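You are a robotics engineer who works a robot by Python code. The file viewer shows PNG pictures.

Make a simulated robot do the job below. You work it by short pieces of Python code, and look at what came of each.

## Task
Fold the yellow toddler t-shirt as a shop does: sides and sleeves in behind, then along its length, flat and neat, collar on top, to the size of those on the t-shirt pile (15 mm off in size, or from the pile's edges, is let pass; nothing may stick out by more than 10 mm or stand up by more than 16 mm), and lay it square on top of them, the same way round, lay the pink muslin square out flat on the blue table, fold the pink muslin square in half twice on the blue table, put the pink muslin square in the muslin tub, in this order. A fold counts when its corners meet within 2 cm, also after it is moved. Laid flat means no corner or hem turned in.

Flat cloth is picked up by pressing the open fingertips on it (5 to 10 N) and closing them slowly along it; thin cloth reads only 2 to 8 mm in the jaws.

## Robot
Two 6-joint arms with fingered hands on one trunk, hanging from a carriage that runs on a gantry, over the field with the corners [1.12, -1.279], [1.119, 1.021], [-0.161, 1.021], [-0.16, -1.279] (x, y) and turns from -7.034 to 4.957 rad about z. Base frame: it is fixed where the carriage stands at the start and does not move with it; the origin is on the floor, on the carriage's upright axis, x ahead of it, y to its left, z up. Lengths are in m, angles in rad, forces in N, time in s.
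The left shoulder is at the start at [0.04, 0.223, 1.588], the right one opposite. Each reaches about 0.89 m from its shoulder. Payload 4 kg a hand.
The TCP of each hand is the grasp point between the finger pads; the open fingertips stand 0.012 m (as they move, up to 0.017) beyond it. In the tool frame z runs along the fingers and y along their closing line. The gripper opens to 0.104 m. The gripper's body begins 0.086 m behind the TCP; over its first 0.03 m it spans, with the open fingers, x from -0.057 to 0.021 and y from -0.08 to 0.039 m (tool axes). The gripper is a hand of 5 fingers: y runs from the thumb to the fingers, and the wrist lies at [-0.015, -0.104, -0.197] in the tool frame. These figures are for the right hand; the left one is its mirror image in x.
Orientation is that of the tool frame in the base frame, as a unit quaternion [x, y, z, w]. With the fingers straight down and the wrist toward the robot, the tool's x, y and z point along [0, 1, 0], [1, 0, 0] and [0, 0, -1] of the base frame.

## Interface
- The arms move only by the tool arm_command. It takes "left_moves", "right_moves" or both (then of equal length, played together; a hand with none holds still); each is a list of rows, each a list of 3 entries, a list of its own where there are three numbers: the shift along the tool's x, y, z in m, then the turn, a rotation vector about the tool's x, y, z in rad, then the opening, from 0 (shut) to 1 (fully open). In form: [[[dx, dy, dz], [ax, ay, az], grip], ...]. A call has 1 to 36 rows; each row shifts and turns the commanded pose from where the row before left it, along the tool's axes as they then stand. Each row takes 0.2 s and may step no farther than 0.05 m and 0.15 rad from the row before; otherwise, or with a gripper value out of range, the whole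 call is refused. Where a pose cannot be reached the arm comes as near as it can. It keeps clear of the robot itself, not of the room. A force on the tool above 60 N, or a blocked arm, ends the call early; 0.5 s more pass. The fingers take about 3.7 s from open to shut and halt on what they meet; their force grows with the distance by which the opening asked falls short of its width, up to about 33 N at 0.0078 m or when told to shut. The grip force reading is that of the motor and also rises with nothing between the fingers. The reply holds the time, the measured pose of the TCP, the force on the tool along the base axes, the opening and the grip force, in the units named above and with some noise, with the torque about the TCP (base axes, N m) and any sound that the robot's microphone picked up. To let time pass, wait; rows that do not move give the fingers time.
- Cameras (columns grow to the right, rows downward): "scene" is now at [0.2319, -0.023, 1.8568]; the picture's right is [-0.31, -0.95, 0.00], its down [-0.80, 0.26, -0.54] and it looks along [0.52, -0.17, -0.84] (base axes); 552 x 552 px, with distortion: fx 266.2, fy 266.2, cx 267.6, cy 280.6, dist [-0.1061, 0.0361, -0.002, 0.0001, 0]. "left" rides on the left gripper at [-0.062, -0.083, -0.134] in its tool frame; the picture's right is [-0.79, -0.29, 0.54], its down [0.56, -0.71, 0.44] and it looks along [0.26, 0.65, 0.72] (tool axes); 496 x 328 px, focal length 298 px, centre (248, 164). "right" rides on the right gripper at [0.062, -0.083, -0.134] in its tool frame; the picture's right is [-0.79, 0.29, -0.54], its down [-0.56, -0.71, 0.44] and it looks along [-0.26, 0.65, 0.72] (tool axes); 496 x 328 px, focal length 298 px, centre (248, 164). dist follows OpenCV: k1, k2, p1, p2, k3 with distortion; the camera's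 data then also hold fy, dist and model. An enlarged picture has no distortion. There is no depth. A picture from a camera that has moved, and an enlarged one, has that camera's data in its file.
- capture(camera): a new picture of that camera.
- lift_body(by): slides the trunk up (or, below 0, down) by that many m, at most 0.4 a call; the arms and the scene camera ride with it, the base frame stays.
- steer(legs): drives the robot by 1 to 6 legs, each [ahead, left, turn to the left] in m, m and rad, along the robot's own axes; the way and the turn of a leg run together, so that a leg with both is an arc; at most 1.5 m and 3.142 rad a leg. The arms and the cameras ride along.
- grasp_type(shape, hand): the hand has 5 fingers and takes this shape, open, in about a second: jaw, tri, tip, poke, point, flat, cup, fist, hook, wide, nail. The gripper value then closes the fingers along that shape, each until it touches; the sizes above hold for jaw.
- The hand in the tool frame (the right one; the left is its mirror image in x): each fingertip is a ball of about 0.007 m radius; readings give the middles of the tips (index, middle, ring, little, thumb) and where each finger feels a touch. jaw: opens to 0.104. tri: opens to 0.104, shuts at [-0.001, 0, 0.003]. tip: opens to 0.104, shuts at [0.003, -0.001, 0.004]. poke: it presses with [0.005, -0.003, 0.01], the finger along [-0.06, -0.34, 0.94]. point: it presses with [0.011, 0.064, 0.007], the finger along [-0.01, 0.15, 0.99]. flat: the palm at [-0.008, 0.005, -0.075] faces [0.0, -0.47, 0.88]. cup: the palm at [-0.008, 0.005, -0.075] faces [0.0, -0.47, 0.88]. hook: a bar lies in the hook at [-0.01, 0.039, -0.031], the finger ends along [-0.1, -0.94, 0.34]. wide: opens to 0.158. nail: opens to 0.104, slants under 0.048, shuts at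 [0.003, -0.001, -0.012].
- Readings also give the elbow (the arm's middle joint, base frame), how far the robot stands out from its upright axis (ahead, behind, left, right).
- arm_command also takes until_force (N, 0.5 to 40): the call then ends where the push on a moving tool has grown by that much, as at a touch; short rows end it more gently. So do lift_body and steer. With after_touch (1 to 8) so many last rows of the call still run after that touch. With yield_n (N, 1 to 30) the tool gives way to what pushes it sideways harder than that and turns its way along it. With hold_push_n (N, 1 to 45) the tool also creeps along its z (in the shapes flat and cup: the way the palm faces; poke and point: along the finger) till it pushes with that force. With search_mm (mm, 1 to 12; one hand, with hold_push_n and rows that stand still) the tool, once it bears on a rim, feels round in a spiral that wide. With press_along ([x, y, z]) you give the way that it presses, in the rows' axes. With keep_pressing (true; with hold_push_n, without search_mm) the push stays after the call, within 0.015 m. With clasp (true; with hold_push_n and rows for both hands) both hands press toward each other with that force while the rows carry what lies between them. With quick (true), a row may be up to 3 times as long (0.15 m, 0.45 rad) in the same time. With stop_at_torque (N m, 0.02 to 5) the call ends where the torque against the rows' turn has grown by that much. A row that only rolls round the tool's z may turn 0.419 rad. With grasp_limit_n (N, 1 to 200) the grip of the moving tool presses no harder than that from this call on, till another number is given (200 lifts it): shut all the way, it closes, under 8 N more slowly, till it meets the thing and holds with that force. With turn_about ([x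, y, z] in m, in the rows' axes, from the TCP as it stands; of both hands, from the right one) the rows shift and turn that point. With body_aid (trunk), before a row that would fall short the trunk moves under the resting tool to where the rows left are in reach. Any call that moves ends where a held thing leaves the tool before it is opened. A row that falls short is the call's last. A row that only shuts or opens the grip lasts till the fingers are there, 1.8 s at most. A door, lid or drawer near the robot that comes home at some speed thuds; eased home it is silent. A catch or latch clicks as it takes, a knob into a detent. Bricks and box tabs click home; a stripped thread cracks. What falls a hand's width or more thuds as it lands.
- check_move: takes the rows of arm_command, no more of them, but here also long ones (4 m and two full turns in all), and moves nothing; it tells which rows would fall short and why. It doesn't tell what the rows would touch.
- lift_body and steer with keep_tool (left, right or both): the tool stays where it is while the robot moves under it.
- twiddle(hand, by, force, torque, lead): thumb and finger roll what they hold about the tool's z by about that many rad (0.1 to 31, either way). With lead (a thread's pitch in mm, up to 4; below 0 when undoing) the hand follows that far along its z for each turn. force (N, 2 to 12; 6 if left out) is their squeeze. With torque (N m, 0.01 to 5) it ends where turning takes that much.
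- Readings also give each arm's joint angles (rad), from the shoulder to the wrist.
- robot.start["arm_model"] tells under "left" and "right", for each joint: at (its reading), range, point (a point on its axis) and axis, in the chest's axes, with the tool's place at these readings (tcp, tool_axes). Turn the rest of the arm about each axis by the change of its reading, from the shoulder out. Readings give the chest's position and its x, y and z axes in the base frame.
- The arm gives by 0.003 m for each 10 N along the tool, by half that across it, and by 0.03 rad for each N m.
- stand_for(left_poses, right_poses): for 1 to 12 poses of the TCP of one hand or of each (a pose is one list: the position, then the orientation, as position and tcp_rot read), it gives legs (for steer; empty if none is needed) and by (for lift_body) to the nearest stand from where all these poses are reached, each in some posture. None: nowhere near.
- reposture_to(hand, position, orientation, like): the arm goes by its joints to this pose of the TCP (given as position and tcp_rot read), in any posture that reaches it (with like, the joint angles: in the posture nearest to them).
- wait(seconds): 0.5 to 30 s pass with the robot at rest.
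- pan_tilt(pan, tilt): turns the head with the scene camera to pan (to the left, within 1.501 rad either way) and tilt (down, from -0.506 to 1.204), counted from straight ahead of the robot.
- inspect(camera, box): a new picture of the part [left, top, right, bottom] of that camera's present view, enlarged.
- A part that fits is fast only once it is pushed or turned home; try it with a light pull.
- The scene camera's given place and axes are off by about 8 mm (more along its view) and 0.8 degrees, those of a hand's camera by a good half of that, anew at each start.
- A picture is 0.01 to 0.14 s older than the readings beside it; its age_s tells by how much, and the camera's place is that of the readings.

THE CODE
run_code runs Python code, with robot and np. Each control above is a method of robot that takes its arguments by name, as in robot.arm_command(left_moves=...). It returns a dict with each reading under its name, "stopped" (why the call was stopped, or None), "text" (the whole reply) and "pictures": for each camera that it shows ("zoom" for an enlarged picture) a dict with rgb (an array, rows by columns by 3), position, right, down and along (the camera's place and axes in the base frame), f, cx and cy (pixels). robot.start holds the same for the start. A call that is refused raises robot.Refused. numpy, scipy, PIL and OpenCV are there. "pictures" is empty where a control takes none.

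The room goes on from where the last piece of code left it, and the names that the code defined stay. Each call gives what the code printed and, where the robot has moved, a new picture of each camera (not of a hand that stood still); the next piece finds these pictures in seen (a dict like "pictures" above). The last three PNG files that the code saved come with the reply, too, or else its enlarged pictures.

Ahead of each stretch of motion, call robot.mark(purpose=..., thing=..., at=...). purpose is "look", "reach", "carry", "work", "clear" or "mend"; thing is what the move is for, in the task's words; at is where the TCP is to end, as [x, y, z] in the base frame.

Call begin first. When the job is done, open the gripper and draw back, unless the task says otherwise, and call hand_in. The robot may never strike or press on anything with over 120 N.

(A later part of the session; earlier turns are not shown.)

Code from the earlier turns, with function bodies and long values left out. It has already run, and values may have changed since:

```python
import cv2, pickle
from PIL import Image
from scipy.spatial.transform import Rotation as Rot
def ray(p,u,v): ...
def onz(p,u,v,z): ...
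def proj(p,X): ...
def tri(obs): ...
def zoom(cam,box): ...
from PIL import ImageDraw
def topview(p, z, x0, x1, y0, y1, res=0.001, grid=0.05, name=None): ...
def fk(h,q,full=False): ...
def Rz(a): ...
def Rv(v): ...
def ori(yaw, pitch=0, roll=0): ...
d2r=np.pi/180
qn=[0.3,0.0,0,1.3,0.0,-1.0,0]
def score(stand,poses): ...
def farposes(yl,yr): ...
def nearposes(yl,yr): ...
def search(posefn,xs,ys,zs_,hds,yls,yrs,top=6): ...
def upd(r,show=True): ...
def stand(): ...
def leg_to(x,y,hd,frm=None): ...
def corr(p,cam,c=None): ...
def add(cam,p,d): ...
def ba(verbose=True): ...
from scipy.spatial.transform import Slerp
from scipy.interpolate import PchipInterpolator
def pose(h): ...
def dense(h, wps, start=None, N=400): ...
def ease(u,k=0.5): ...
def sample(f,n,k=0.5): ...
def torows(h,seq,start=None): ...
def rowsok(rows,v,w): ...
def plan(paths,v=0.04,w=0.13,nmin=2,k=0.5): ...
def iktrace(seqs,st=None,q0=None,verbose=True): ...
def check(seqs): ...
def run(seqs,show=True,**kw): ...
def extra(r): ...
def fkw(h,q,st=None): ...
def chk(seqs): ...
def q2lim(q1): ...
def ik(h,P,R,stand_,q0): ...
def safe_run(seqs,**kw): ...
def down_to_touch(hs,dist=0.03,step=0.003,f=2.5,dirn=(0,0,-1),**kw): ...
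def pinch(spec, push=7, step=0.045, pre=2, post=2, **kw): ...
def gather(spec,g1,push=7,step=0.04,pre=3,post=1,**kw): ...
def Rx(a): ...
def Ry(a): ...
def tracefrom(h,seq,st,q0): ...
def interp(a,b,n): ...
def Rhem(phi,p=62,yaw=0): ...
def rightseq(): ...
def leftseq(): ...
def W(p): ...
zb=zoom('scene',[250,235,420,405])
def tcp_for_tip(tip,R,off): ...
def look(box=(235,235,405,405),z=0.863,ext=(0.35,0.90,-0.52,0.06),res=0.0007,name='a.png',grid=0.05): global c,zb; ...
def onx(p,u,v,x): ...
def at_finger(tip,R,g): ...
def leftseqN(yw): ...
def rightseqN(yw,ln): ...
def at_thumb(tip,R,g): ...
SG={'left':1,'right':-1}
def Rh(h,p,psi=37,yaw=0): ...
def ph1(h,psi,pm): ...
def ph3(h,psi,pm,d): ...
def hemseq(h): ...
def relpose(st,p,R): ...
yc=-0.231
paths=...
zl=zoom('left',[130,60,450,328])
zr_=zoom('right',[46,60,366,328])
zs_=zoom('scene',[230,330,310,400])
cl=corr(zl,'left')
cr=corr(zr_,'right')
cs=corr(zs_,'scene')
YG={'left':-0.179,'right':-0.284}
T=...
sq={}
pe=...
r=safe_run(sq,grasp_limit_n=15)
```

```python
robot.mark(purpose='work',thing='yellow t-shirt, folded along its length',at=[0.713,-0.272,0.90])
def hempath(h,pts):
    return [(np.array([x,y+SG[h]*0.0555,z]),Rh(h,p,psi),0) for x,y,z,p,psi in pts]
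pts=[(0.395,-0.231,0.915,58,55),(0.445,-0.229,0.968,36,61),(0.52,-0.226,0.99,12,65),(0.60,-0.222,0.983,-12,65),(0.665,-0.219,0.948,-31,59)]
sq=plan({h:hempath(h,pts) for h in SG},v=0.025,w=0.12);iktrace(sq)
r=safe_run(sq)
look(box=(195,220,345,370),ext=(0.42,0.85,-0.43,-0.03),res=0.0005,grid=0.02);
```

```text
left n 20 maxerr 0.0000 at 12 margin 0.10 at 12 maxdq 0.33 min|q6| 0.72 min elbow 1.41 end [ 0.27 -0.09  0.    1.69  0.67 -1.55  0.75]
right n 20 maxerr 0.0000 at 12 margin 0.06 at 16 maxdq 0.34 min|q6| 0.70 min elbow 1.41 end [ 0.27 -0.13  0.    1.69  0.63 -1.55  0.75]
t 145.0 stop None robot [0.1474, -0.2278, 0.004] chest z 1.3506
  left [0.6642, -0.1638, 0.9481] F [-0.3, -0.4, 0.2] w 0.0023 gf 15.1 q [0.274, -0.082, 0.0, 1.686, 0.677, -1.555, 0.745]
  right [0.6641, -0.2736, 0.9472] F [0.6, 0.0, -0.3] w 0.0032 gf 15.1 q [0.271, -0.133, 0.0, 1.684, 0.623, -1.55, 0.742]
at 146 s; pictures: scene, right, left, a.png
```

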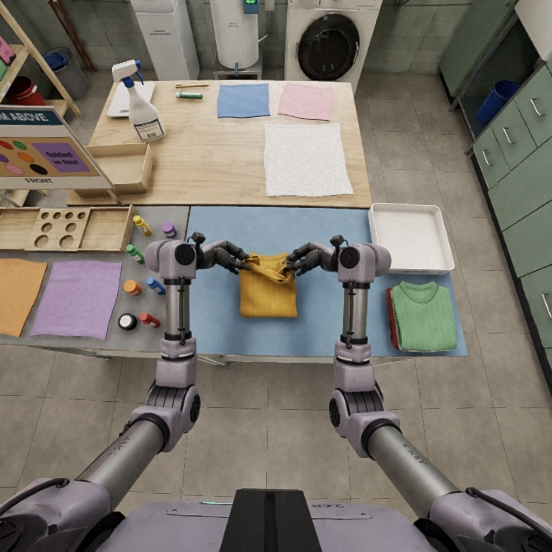

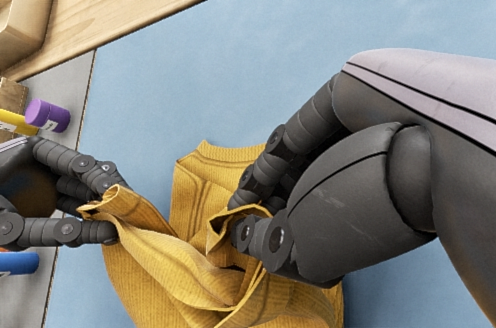

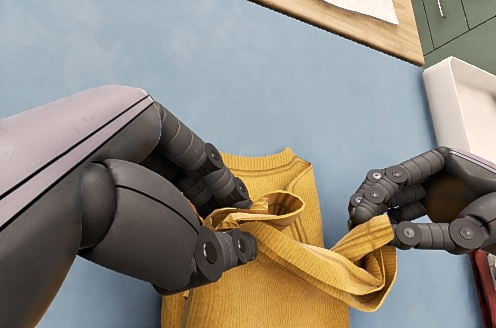

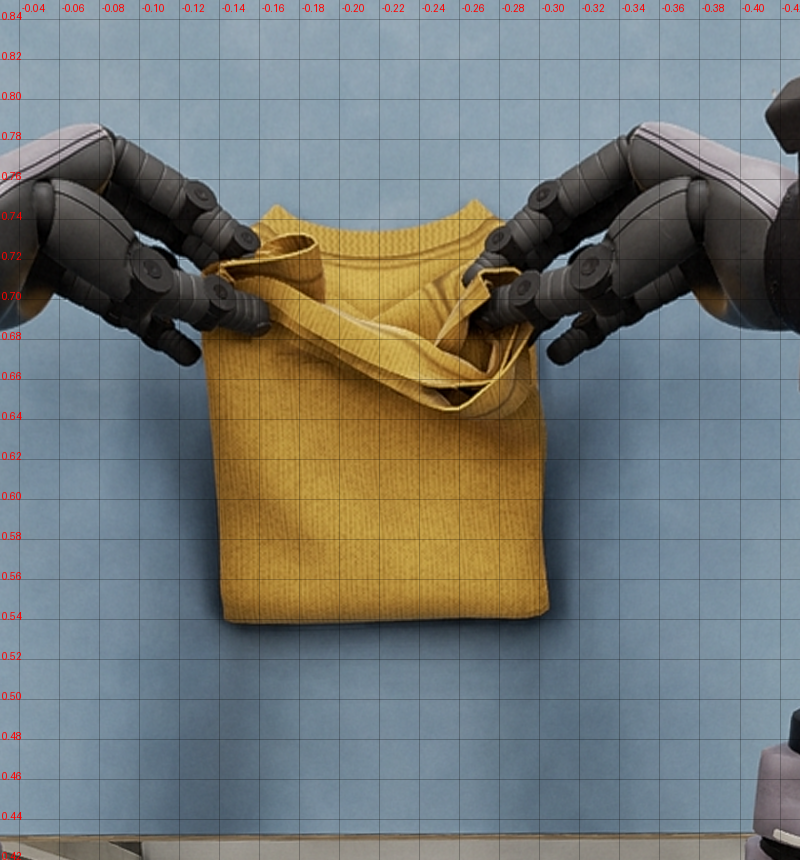

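```python
pts=[(0.693,-0.218,0.925,-42,54),(0.711,-0.218,0.903,-50,50)]
sq=plan({h:hempath(h,pts) for h in SG},v=0.012,w=0.08);iktrace(sq)
r=safe_run(sq)
look(box=(195,220,345,370),ext=(0.48,0.82,-0.39,-0.05),res=0.0004,grid=0.02);
```

```text
left n 7 maxerr 0.0000 at 2 margin 0.13 at 0 maxdq 0.12 min|q6| 1.55 min elbow 1.03 end [ 0.64 -0.09  0.    1.03  0.59 -1.63  0.72]
right n 7 maxerr 0.0000 at 2 margin 0.08 at 0 maxdq 0.12 min|q6| 1.55 min elbow 1.03 end [ 0.64 -0.12  0.    1.03  0.56 -1.62  0.74]
t 147.4 stop None robot [0.1474, -0.2278, 0.004] chest z 1.3506
  left [0.7114, -0.1625, 0.9027] F [-0.5, -0.5, 0.1] w 0.0018 gf 15.2 q [0.642, -0.087, 0.0, 1.025, 0.592, -1.628, 0.723]
  right [0.7115, -0.2741, 0.9033] F [-0.2, 0.0, -0.6] w 0.0032 gf 14.7 q [0.632, -0.122, 0.0, 1.042, 0.559, -1.614, 0.744]
at 148 s; pictures: scene, right, left, a.png
```

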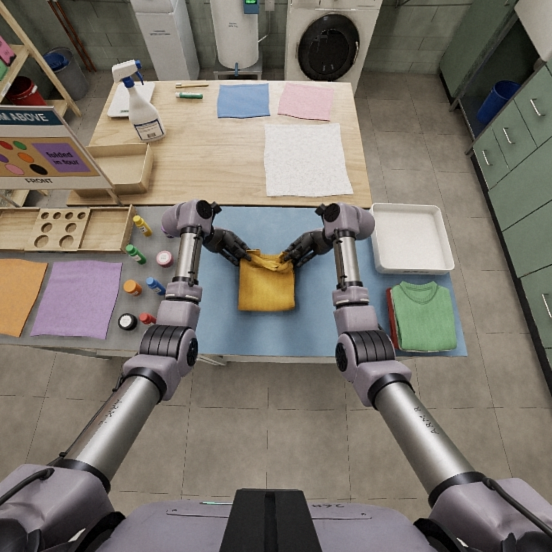

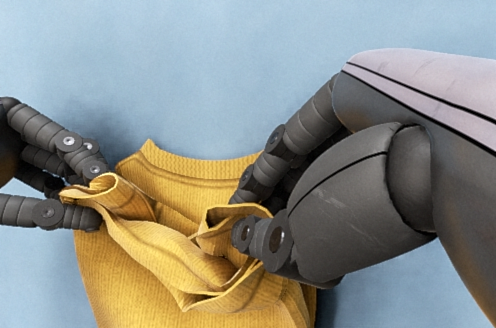

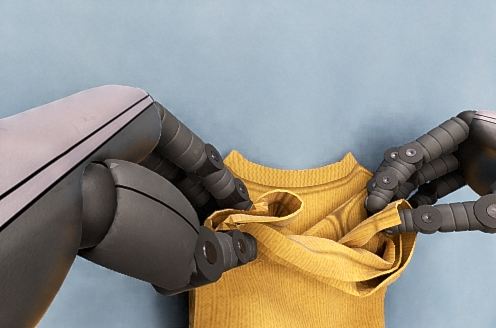

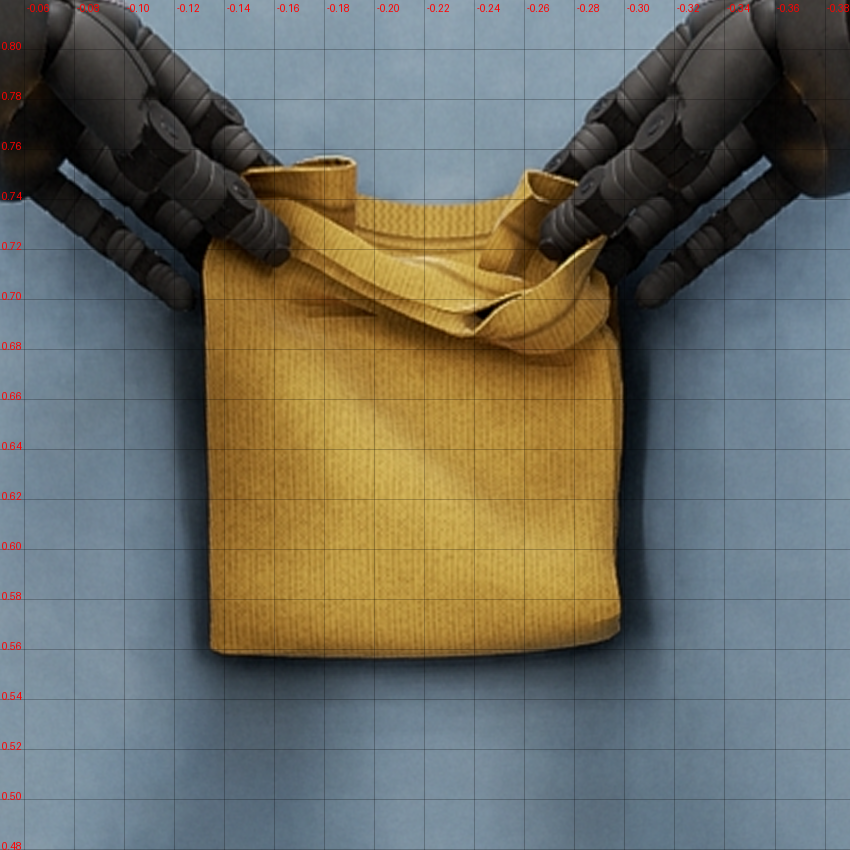

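```python
robot.mark(purpose='clear',thing='yellow t-shirt',at=[0.765,-0.31,0.93])
sq={}
for h in SG:
    P,R=pose(h);s=SG[h]
    D=[(0,0,0,.08),(0.001,0,0.002,.14),(0.003,0,0.003,.19),(0.008,0.002,0.004,.2),(0.016,0.006,0.004,.2),(0.026,0.013,0.005,.2),(0.037,0.022,0.009,.2),(0.046,0.033,0.018,.2),(0.052,0.044,0.03,.2)]
    sq[h]=[(P+[a,s*b,c],R,g) for a,b,c,g in D]
iktrace(sq);r=safe_run(sq)
look(box=(195,220,345,370),ext=(0.48,0.82,-0.39,-0.05),res=0.0004,grid=0.02);
```

```text
left n 9 maxerr 0.0000 at 0 margin 0.22 at 0 maxdq 0.11 min|q6| 1.53 min elbow 0.62 end [ 0.91 -0.01  0.    0.62  0.66 -1.55  0.61]
right n 9 maxerr 0.0000 at 4 margin 0.19 at 0 maxdq 0.09 min|q6| 1.53 min elbow 0.69 end [ 0.88 -0.03  0.    0.69  0.64 -1.56  0.65]
t 150.3 stop None robot [0.1474, -0.2278, 0.004] chest z 1.3506
  left [0.7631, -0.118, 0.9336] F [0.1, -0.2, 0.2] w 0.0205 gf 0.0 q [0.904, -0.005, 0.0, 0.649, 0.656, -1.56, 0.618]
  right [0.7644, -0.3184, 0.9336] F [0.3, 0.0, -0.7] w 0.02 gf 0.0 q [0.89, -0.033, 0.0, 0.674, 0.639, -1.553, 0.653]
at 150 s; pictures: scene, right, left, a.png
```

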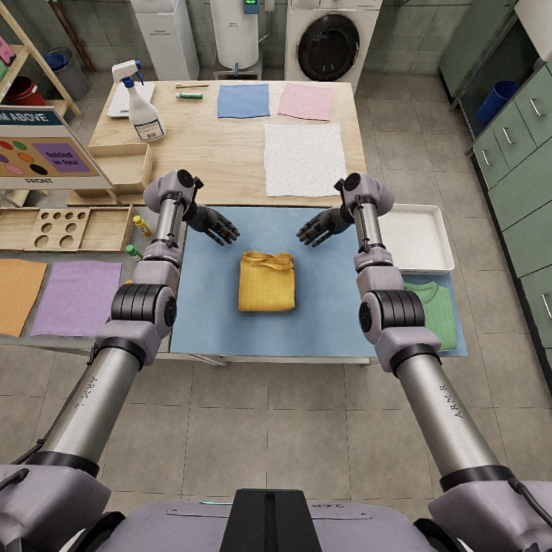

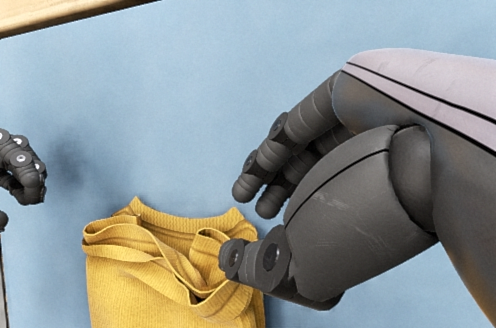

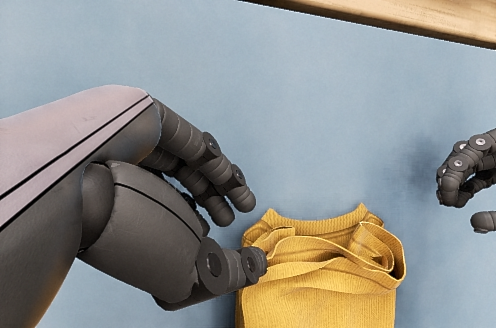

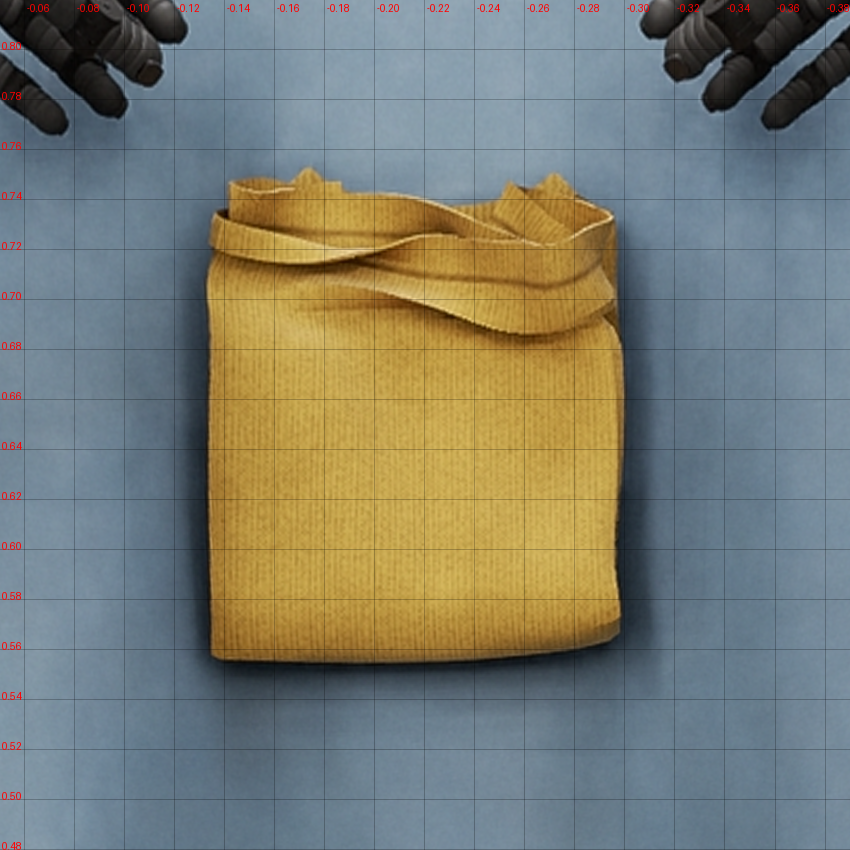

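```python
zl=zoom('left',[220,190,420,328]);zr_=zoom('right',[70,185,280,328]);zs_=zoom('scene',[225,240,310,325])
from scipy.ndimage import uniform_filter,gaussian_filter
def heightmap(views,ext,zs,res=0.001,win=9):
    x0,x1,y0,y1=ext;C=[]
    for z in zs:
        G=[];V=[]
        for p in views:
            im=topview(p,z,x0,x1,y0,y1,res=res).astype(float);g=im.mean(2);V.append(uniform_filter((g>0).astype(float),win)>0.99)
            g=gaussian_filter(g,0.6);g=g-uniform_filter(g,win);g=g/np.sqrt(np.maximum(uniform_filter(g*g,win),0)+1.0);G.append(g)
        s=0;n=0
        for i in range(len(G)):
            for j in range(i):
                m=V[i]&V[j];s=s+m*uniform_filter(G[i]*G[j],win);n=n+m
        C.append(s/np.maximum(n,1))
    C=np.array(C);return zs[C.argmax(0)],C.max(0)
def showh(H,Cm,ext,zlo,zhi,name,res=0.001,thr=0.25,sc=3):
    v=np.clip((H-zlo)/(zhi-zlo),0,1);im=cv2.applyColorMap((v*255).astype(np.uint8),cv2.COLORMAP_TURBO)[...,::-1].copy();im[Cm<thr]=60
    I=Image.fromarray(im).resize((im.shape[1]*sc,im.shape[0]*sc),Image.NEAREST);d=ImageDraw.Draw(I)
    for i in range(10,H.shape[0]-5,15):
        for j in range(10,H.shape[1]-5,15):
            m=Cm[i-3:i+4,j-3:j+4]>thr
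            if m.sum()>15: d.text((j*sc-6,i*sc-5),'%d'%round((np.median(H[i-3:i+4,j-3:j+4][m])-zlo)*1000),fill=(255,255,255))
    I.save(name)
ext=(0.53,0.77,-0.32,-0.11)
H,Cm=heightmap([corr(zl,'left'),corr(zr_,'right'),corr(zs_,'scene')],ext,np.arange(0.856,0.915,0.001))
showh(H,Cm,ext,0.86,0.91,'c.png',thr=0.2)
Image.fromarray(zl['rgb']).resize((992,656),Image.LANCZOS).save('a.png');Image.fromarray(zr_['rgb']).resize((992,656),Image.LANCZOS).save('b.png')
```

```text
at 150 s; pictures: c.png, a.png, b.png
```

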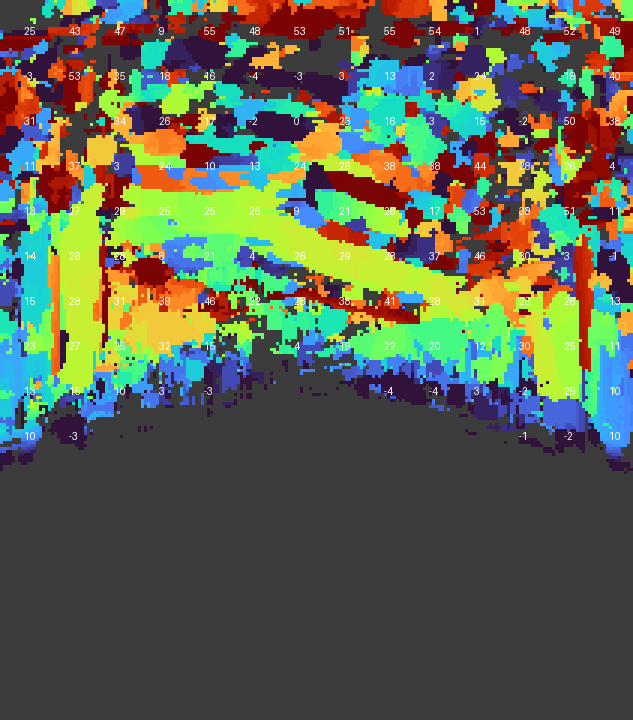

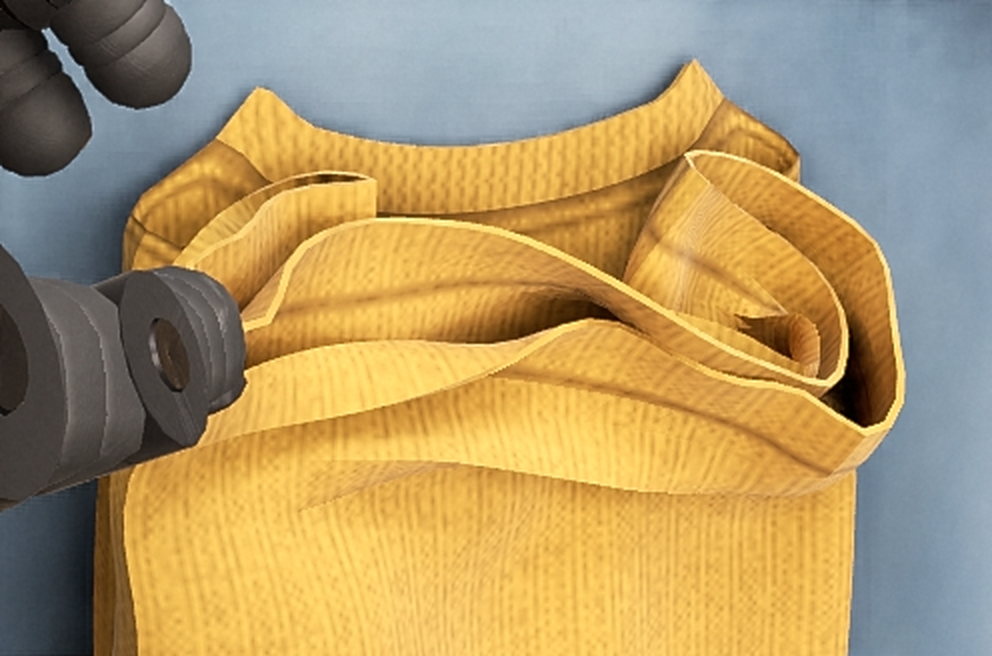

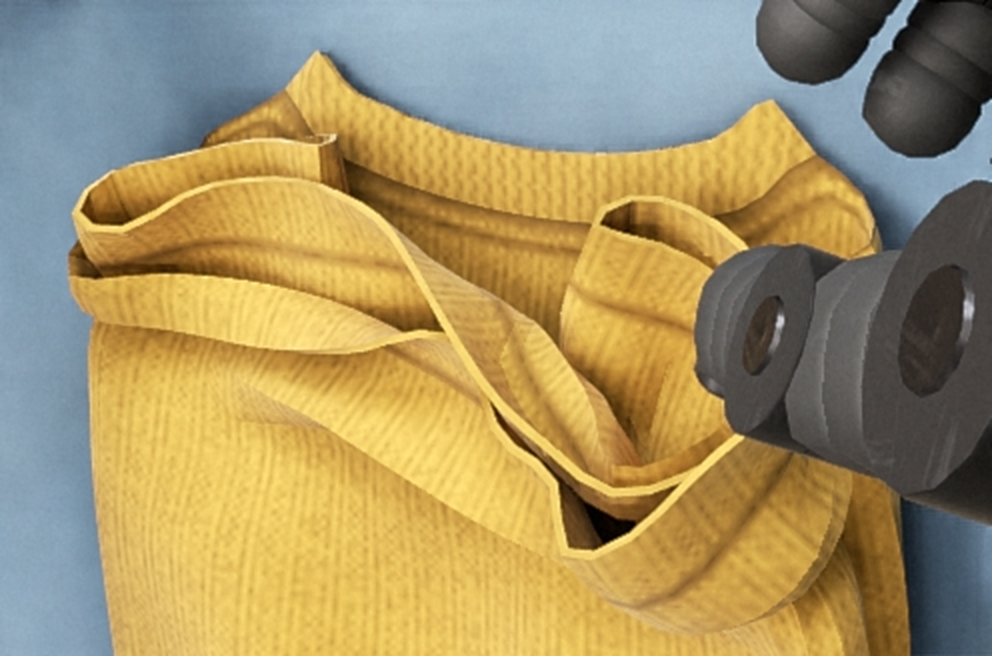

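```python
def spreadseq():
    s=[]
    for y in (-0.277,-0.185):
        for g in (0,1): R=ori(0,8*d2r);s.append((at_thumb([0.655,y,0.879],R,g),R,g))
    return s
def rotseq(y0,ye):
    return [(np.array([0.655-0.165*u,-0.217+(ye+0.217)*u,0.884]),ori((y0-180*u)*d2r),1) for u in np.linspace(0,1,9)]
res=[]
for x in [0.1,0.15,0.2,0.25]:
  for y in [-0.5,-0.53,-0.56]:
    for z in [1.35,1.40]:
      for y0 in (90,75):
        st=(x,y,0,z)
        Q,M=tracefrom('left',spreadseq(),st,qn);Q2,M2=tracefrom('left',rotseq(y0,-0.40),st,Q[-1])
        res.append((round(float(min(M.min(),M2.min())),3),round(float(M.min()),2),int(M2.argmin()),(x,y,z),y0))
res.sort(reverse=True)
for r in res[:10]: print(r)
st=(0.15,-0.55,0,1.3506)
Q,M=tracefrom('left',spreadseq(),st,qn);print(np.c_[Q,M]);print(np.c_[tracefrom('left',rotseq(90,-0.40),st,Q[-1])])
```

```text
(0.086, 0.23, 2, (0.1, -0.56, 1.4), 90)
(0.071, 0.23, 2, (0.1, -0.56, 1.35), 90)
(0.068, 0.23, 2, (0.15, -0.56, 1.4), 90)
(0.055, 0.23, 8, (0.1, -0.56, 1.4), 75)
(0.055, 0.15, 2, (0.1, -0.53, 1.4), 75)
(0.048, 0.23, 2, (0.2, -0.56, 1.4), 90)
(0.048, 0.23, 2, (0.15, -0.56, 1.35), 90)
(0.033, 0.24, 8, (0.25, -0.56, 1.4), 75)
(0.03, 0.23, 8, (0.15, -0.56, 1.4), 75)
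(0.023, 0.23, 8, (0.2, -0.56, 1.4), 75)
[[ 0.0146  0.0082  0.      1.8373  0.0068 -1.0664  0.0024  0.2043]
 [ 0.1654  0.007   0.      1.6802  0.0067 -1.0602  0.0008  0.2039]
 [-0.004   0.3161  0.      1.7971  0.2636 -0.9983  0.083   0.5121]
 [ 0.1627  0.2706  0.      1.6394  0.2587 -1.0143  0.0215  0.4674]]
[[ 0.3411 -0.1004  0.      1.3435 -0.7449 -1.676   1.5193  0.1164]
 [ 0.1709 -0.1505  0.      1.5817 -0.7421 -1.4875  1.146   0.0464]
 [ 0.0291 -0.18    0.      1.7783 -0.6205 -1.3233  0.7506  0.0162]
 [-0.0774 -0.1759  0.      1.9396 -0.3883 -1.2431  0.3313  0.0198]
 [-0.1457 -0.129   0.      2.0616 -0.0948 -1.2672 -0.0637  0.0663]
 [-0.1757 -0.0551  0.      2.1353  0.1976 -1.3637 -0.4003  0.14  ]
 [-0.1664  0.003   0.      2.1604  0.4429 -1.51   -0.7007  0.1982]
 [-0.1226  0.0016  0.      2.1446  0.5979 -1.7117 -0.9963  0.197 ]
 [-0.0608 -0.0786  0.      2.0972  0.6204 -1.9617 -1.3108  0.0454]]
at 150 s; pictures: none, as the robot has not moved
```

```python
for yy,y0,ye in [(-0.58,95,-0.39),(-0.59,98,-0.40),(-0.58,100,-0.42)]:
    Q,M=tracefrom('left',rotseq(y0,ye),(0.15,yy,0,1.3506),qn);print(yy,y0,ye,M.round(2))
st=stand();PL,RL=pose('left');PR,RR=pose('right')
robot.mark(purpose='mend',thing='standing hem of the folded yellow t-shirt, smoothed down',at=[0.665,-0.277,0.885])
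Rs=ori(0,12*d2r)
gl=relpose(st,[0.51,0.308,0.975],Rs);gr=relpose(st,[0.33,-0.16,1.01],Rh('right',22,58))
sq=plan({'left':[(PL+[-0.02,0.04,0.06],Rh('left',-30,35),0.15),(gl[0]+[0.02,-0.05,0.04],ori(-5*d2r,3*d2r),0.05),(gl[0]+[0,0,0.03],gl[1],0.05)],'right':[(PR+[-0.05,-0.02,0.06],Rh('right',-32,55),0.3),(*gr,0.6)]},v=0.04,w=0.14)
iktrace(sq);print(chk(sq));print(gl[0],gr[0])
```

```text
-0.58 95 -0.39 [0.19 0.12 0.1  0.12 0.18 0.27 0.34 0.35 0.17]
-0.59 98 -0.4 [0.21 0.14 0.12 0.13 0.18 0.27 0.34 0.34 0.2 ]
-0.58 100 -0.42 [0.19 0.11 0.07 0.05 0.08 0.14 0.2  0.22 0.16]
left n 14 maxerr 0.0000 at 7 margin 0.18 at 9 maxdq 0.17 min|q6| 1.34 min elbow 0.65 end [ 0.08  0.18  0.    2.13  0.13 -1.34  0.1 ]
right n 14 maxerr 0.0000 at 4 margin 0.11 at 13 maxdq 0.25 min|q6| 0.39 min elbow 0.67 end [-0.66  0.63  0.    2.41  1.4  -0.39 -0.  ]
['every row is in reach']
[0.6562 0.0822 0.975 ] [ 0.478  -0.3865  1.01  ]
at 150 s; pictures: scene
```

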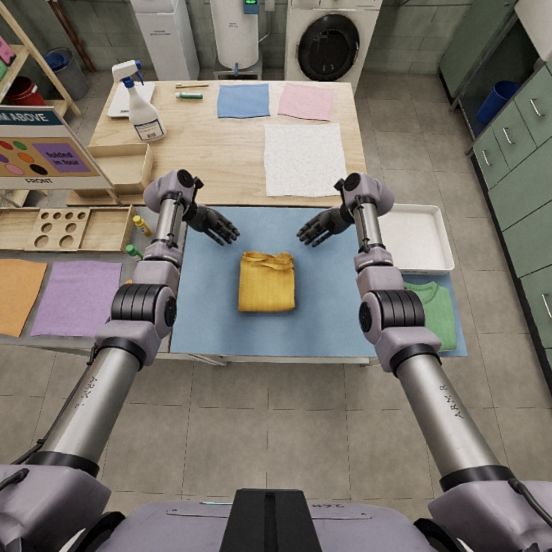

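```python
sq=plan({'left':[(PL+[-0.02,0.0,0.04],Rh('left',-38,54),0.15),(np.array([0.675,-0.135,0.985]),Rh('left',-8,52),0.05)],'right':[(PR+[-0.05,-0.02,0.055],Rh('right',-32,55),0.3),(*gr,0.6)]},v=0.04,w=0.14)
iktrace(sq);safe_run(sq)
r=upd(robot.steer(legs=[leg_to(0.15,-0.585,0)],keep_tool='left'));extra(r)
p1=at_thumb([0.655,-0.277,0.897],Rs,0.05)
sq=plan({'left':[(p1+[0,0.02,0.045],Rx(8*d2r)@ori(0,10*d2r),0.05),(p1,Rs,0.05)]},v=0.035,w=0.14);iktrace(sq);safe_run(sq)
look(box=(110,220,260,370),ext=(0.48,0.82,-0.39,-0.05),res=0.0004,grid=0.02);
```

```text
left n 12 maxerr 0.0000 at 3 margin 0.14 at 11 maxdq 0.18 min|q6| 1.40 min elbow 0.65 end [ 0.2  -0.05  0.    1.88  0.65 -1.4   0.49]
right n 12 maxerr 0.0000 at 11 margin 0.11 at 11 maxdq 0.28 min|q6| 0.39 min elbow 0.67 end [-0.66  0.63  0.    2.41  1.4  -0.39 -0.  ]
t 153.2 stop None robot [0.1474, -0.2278, 0.004] chest z 1.3506
  left [0.6755, -0.1352, 0.9848] F [-0.3, -0.5, 0.5] w 0.0048 gf 0.1 q [0.195, -0.054, 0.0, 1.885, 0.642, -1.398, 0.49]
  right [0.4776, -0.3859, 1.0094] F [0.4, 0.3, -0.1] w 0.061 gf 0.2 q [-0.656, 0.611, 0.0, 2.409, 1.388, -0.394, -0.012]
t 160.8 stop None robot [0.1525, -0.5833, 0.001] chest z 1.3506
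  left [0.6751, -0.1325, 0.9853] F [-0.5, -0.3, 0.5] w 0.0057 gf 0.1 q [0.349, 0.834, 0.0, 1.23, 1.658, -1.279, 0.042]
  right [0.4799, -0.742, 1.0091] F [0.4, 0.1, -0.2] w 0.0612 gf 0.0 q [-0.656, 0.614, 0.0, 2.409, 1.391, -0.396, -0.01]
   | left_fingertips: [[-0.0068, 0.0096, 0.0035], [0.0099, 0.0086, 0.004], [0.0272, 0.0097, 0.0008], [0.0444, 0.0112, -0.0122], [-0.0002, -0.0098, 0.0039]]
   | right_fingertips: [[0.009, 0.038, 0.0038], [-0.0095, 0.0379, 0.0045], [-0.0287, 0.0385, 0.0007], [-0.0511, 0.038, -0.0121], [0.0002, -0.0395, 0.0033]]
left n 12 maxerr 0.0000 at 10 margin 0.32 at 9 maxdq 0.23 min|q6| 1.01 min elbow 1.23 end [-0.02  0.13  0.    1.89  0.1  -1.01  0.05]
t 163.6 stop None robot [0.1525, -0.5834, 0.001] chest z 1.3506
  left [0.6641, -0.2776, 0.9017] F [0.0, -0.2, 0.4] w 0.0057 gf 0.0 q [-0.017, 0.127, 0.0, 1.887, 0.094, -1.011, 0.047]
  right [0.48, -0.7426, 1.0092] F [0.4, 0.0, -0.1] w 0.0612 gf 0.0 q [-0.656, 0.614, 0.0, 2.409, 1.389, -0.396, -0.01]
at 164 s; pictures: scene, right, left, a.png
```

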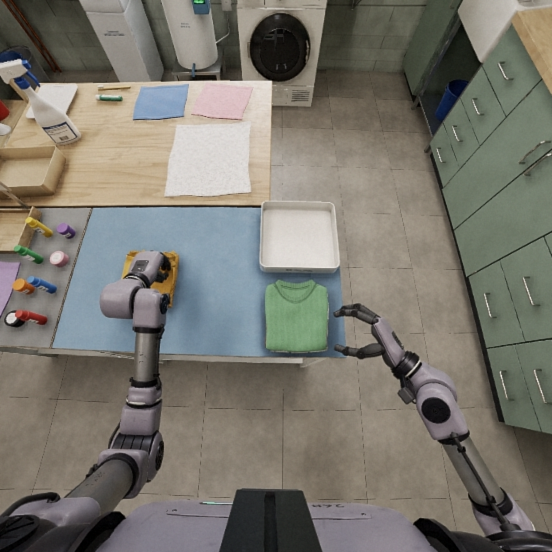

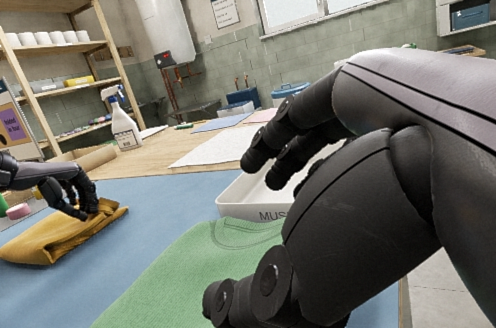

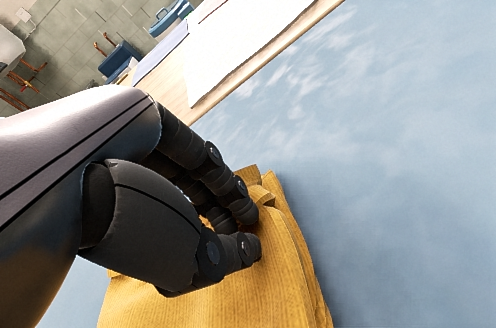

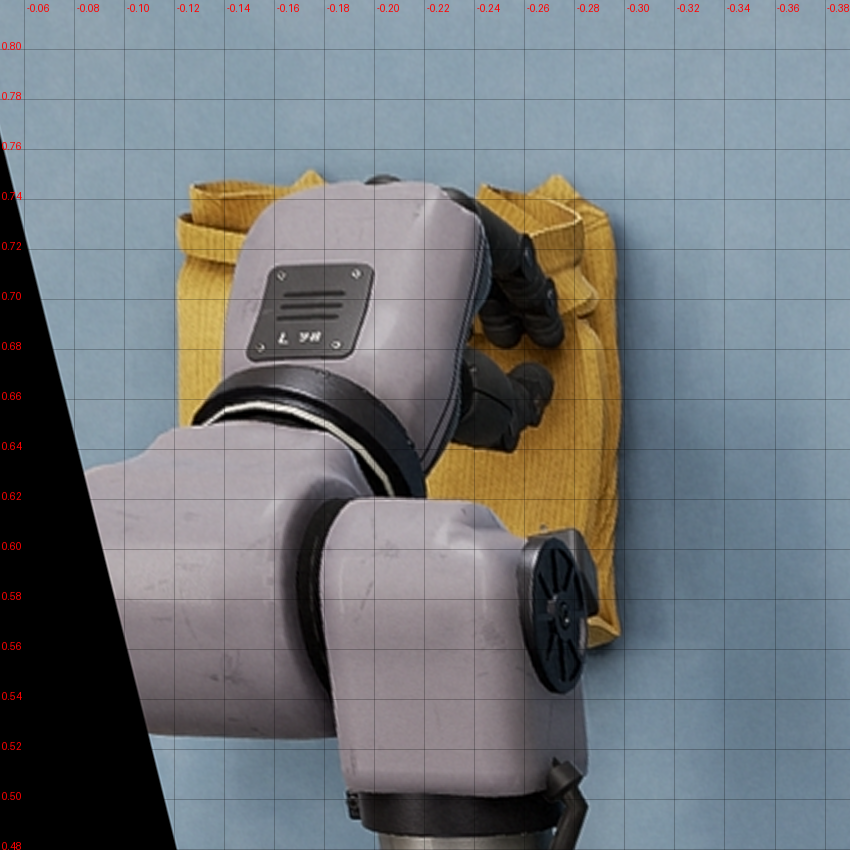

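```python
VP=zoom('scene',[250,265,345,360]);VT=zoom('scene',[250,190,350,290])
z0=zoom('right',[0,165,150,275])
r=down_to_touch(['left'],0.027,f=3)
P,R=pose('left');th=P+R@[0,-0.0096,0.003];print('thumb',th,'fing',P+R@[0,0.0096,0.004])
def spread(h,th,yaw,g0,g1,zf,dz=-0.001,lean=0):
    seq=[];gs=np.arange(g0,g1+1e-3,0.05)
    for g in gs:
        w=0.014+0.104*g;pt=np.arcsin(np.clip((np.interp(g,*zf)-th[2]-dz+0.001)/w,-0.25,0.25))
        R=ori(yaw*d2r,pt,lean);seq.append((at_thumb(th+[0,0,dz+np.interp(g,[0.5,1],[0,-0.001])],R,g),R,g))
    return seq
seq=spread('left',th,0,0.10,0.9,([0.1,0.35,1.0],[th[2]+0.005,0.889,0.889]))
print([round(float((p+R@[0,0.007+0.052*g,0.004])[2]),3) for p,R,g in seq])
r=safe_run({'left':seq});extra(r)
z1=zoom('right',[0,165,150,275]);z2=zoom('left',[130,100,380,328])
```

```text
t 165.9 stop stopped in row 9 (left hand): the force on the tool changed by as much as was asked; the commanded pose now lies on the row's line, as far along as the tool got robot [0.1526, -0.5834, 0.001] chest z 1.3506
  left [0.6648, -0.277, 0.8831] F [-0.3, 0.2, 2.8] w 0.0039 gf 0.1 q [-0.023, 0.122, 0.0, 1.834, 0.093, -0.953, 0.04]
  right [0.48, -0.7424, 1.0091] F [0.4, 0.1, -0.1] w 0.0612 gf 0.0 q [-0.656, 0.613, 0.0, 2.409, 1.391, -0.396, -0.01]
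thumb [ 0.656  -0.277   0.8782] fing [ 0.675  -0.277   0.8812]
[0.882, 0.884, 0.885, 0.886, 0.887, 0.889, 0.889, 0.889, 0.889, 0.889, 0.889, 0.889, 0.889, 0.889, 0.888, 0.888, 0.888]
t 169.8 stop None robot [0.1525, -0.5834, 0.001] chest z 1.3506
  left [0.7082, -0.2779, 0.885] F [-0.1, -0.4, 2.2] w 0.0927 gf 0.1 q [0.159, 0.108, 0.0, 1.674, 0.112, -1.068, 0.009]
  right [0.4799, -0.7425, 1.0092] F [0.3, 0.1, 0.0] w 0.0612 gf 0.1 q [-0.656, 0.614, 0.0, 2.409, 1.389, -0.396, -0.01]
   | left_fingertips: [[-0.0098, 0.0532, 0.0035], [0.0102, 0.0538, 0.0048], [0.031, 0.0539, 0.0012], [0.0537, 0.0508, -0.0164], [-0.0007, -0.0588, 0.0012]]
   | right_fingertips: [[0.009, 0.038, 0.0038], [-0.0095, 0.0379, 0.0045], [-0.0287, 0.0385, 0.0007], [-0.0511, 0.038, -0.0121], [0.0002, -0.0395, 0.0033]]
   | left joints allow a turn about the tool's z of: [2.967, -2.967]
at 170 s; pictures: scene, left, 243_zoom.png, 247_zoom.png, 248_zoom.png
```

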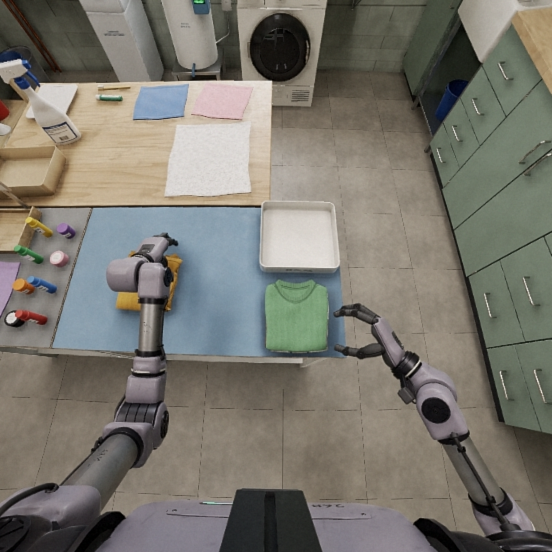

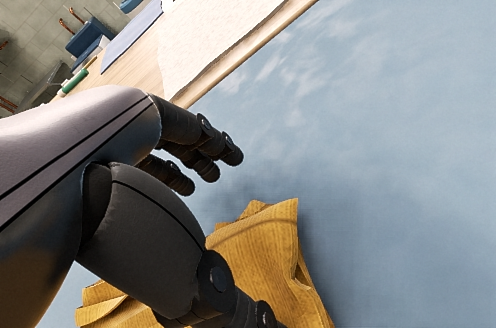

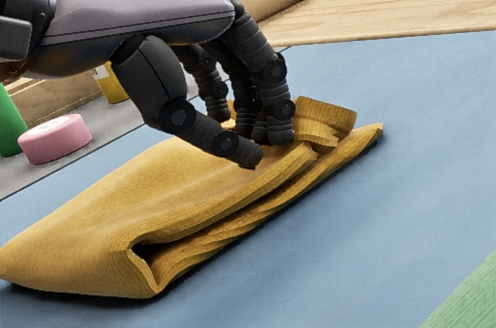

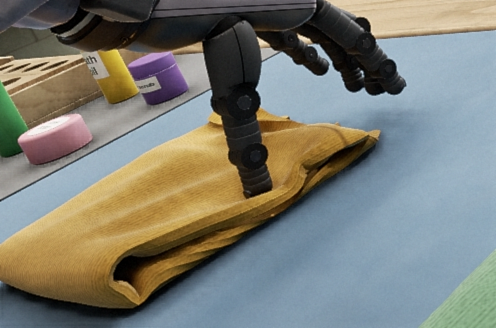

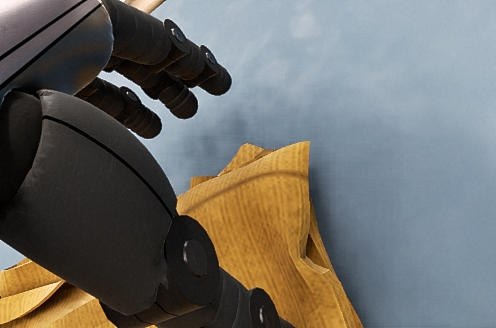

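```python
P,R=pose('left');th0=P+R@[0,-0.054,0.003]
Rs=ori(0,10*d2r);seq=[];n=14
fp=PchipInterpolator([0,0.2,0.5,0.8,1],[th0,th0+[0,0.002,0.028],[0.648,-0.235,0.918],[0.643,-0.188,0.912],[0.642,-0.185,0.896]])
S=Slerp([0,1],Rot.from_matrix([R,Rs]))
for i in range(1,n+1):
    u=i/n;g=0.9-0.68*min(1,i/13);Ri=S(min(1,u*1.5)).as_matrix();seq.append((at_thumb(fp(u),Ri,g),Ri,g))
safe_run({'left':seq})
r=down_to_touch(['left'],0.027,f=3)
P,R=pose('left');th=P+R@[0,-0.0184,0.003];print('thumb',th,'fing',P+R@[0,0.0184,0.004])
z0=zoom('right',[0,165,150,275])
seq=spread('left',th+[0.002,0,0],0,0.25,1.0,([0.2,0.45,1.0],[th[2]+0.007,0.889,0.887]))
r=safe_run({'left':seq});extra(r)
z1=zoom('right',[0,165,150,275]);z2=zoom('left',[130,100,380,328])
```

```text
t 173.1 stop None robot [0.1525, -0.5834, 0.001] chest z 1.3506
  left [0.6599, -0.1853, 0.902] F [-0.6, 0.2, 0.3] w 0.0246 gf 0.0 q [-0.037, 0.45, 0.0, 1.824, 0.361, -0.944, 0.127]
  right [0.4799, -0.7426, 1.0092] F [0.4, 0.1, -0.1] w 0.0612 gf 0.0 q [-0.656, 0.614, 0.0, 2.409, 1.389, -0.396, -0.01]
t 175.4 stop stopped in row 8 (left hand): the force on the tool changed by as much as was asked; the commanded pose now lies on the row's line, as far along as the tool got robot [0.1526, -0.5834, 0.001] chest z 1.3506
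  left [0.6607, -0.185, 0.8851] F [-0.4, -0.3, 3.1] w 0.0225 gf 0.0 q [-0.035, 0.428, 0.0, 1.777, 0.354, -0.904, 0.099]
  right [0.48, -0.7424, 1.0091] F [0.4, 0.2, -0.1] w 0.0612 gf 0.1 q [-0.656, 0.613, 0.0, 2.409, 1.391, -0.396, -0.01]
thumb [ 0.6431 -0.1849  0.8789] fing [ 0.6795 -0.1851  0.8844]
t 179.2 stop None robot [0.1525, -0.5834, 0.001] chest z 1.3506
  left [0.7024, -0.1847, 0.8844] F [0.0, -0.1, 1.0] w 0.0936 gf 0.2 q [0.166, 0.363, 0.0, 1.607, 0.356, -1.042, 0.016]
  right [0.4799, -0.7425, 1.0092] F [0.3, 0.1, 0.0] w 0.0612 gf 0.0 q [-0.656, 0.614, 0.0, 2.409, 1.389, -0.396, -0.01]
   | left_fingertips: [[-0.0106, 0.058, 0.0029], [0.0101, 0.0589, 0.0047], [0.0308, 0.0597, 0.0009], [0.0555, 0.0555, -0.0177], [-0.0014, -0.0631, -0.0006]]
   | right_fingertips: [[0.009, 0.038, 0.0038], [-0.0095, 0.0379, 0.0045], [-0.0287, 0.0385, 0.0007], [-0.0511, 0.038, -0.0121], [0.0002, -0.0395, 0.0033]]
   | left joints allow a turn about the tool's z of: [1.92, -2.793]
at 180 s; pictures: scene, left, 253_zoom.png, 256_zoom.png, 257_zoom.png
```

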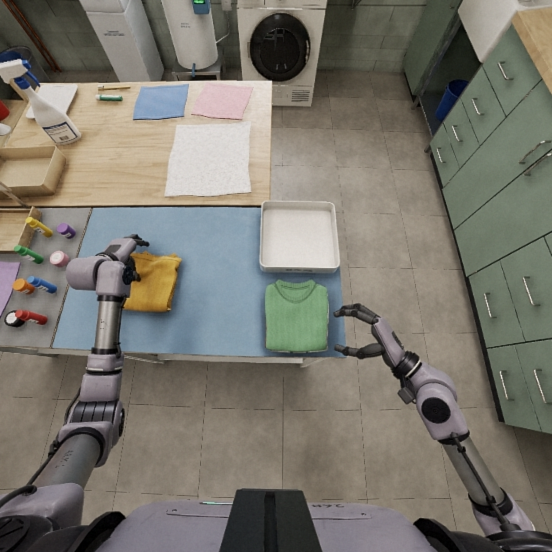

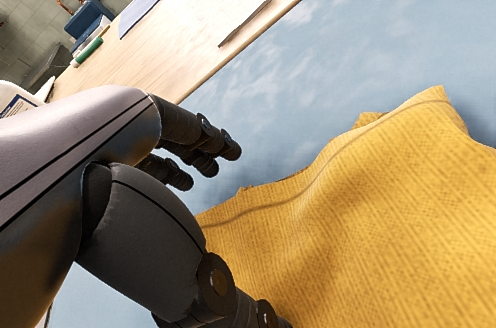

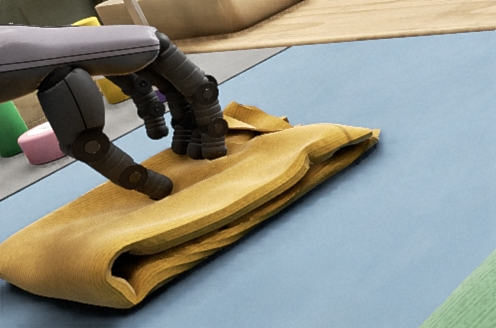

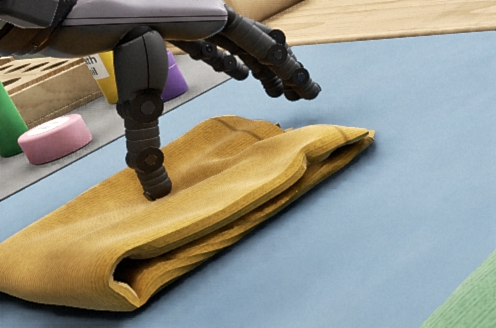

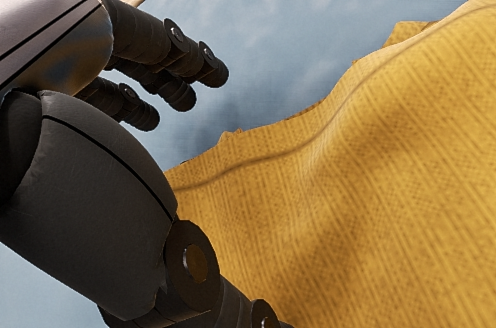

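```python
look(box=(100,235,200,335),z=0.872,ext=(0.48,0.82,-0.39,-0.05),res=0.0004,grid=0.02)
zs_=zb
zr_=zoom('right',[0,175,140,275]);Image.fromarray(zr_['rgb']).resize((992,656),Image.LANCZOS).save('b.png');Image.fromarray(zs_['rgb']).save('c.png')
```

```text
at 183 s; pictures: a.png, b.png, c.png
```

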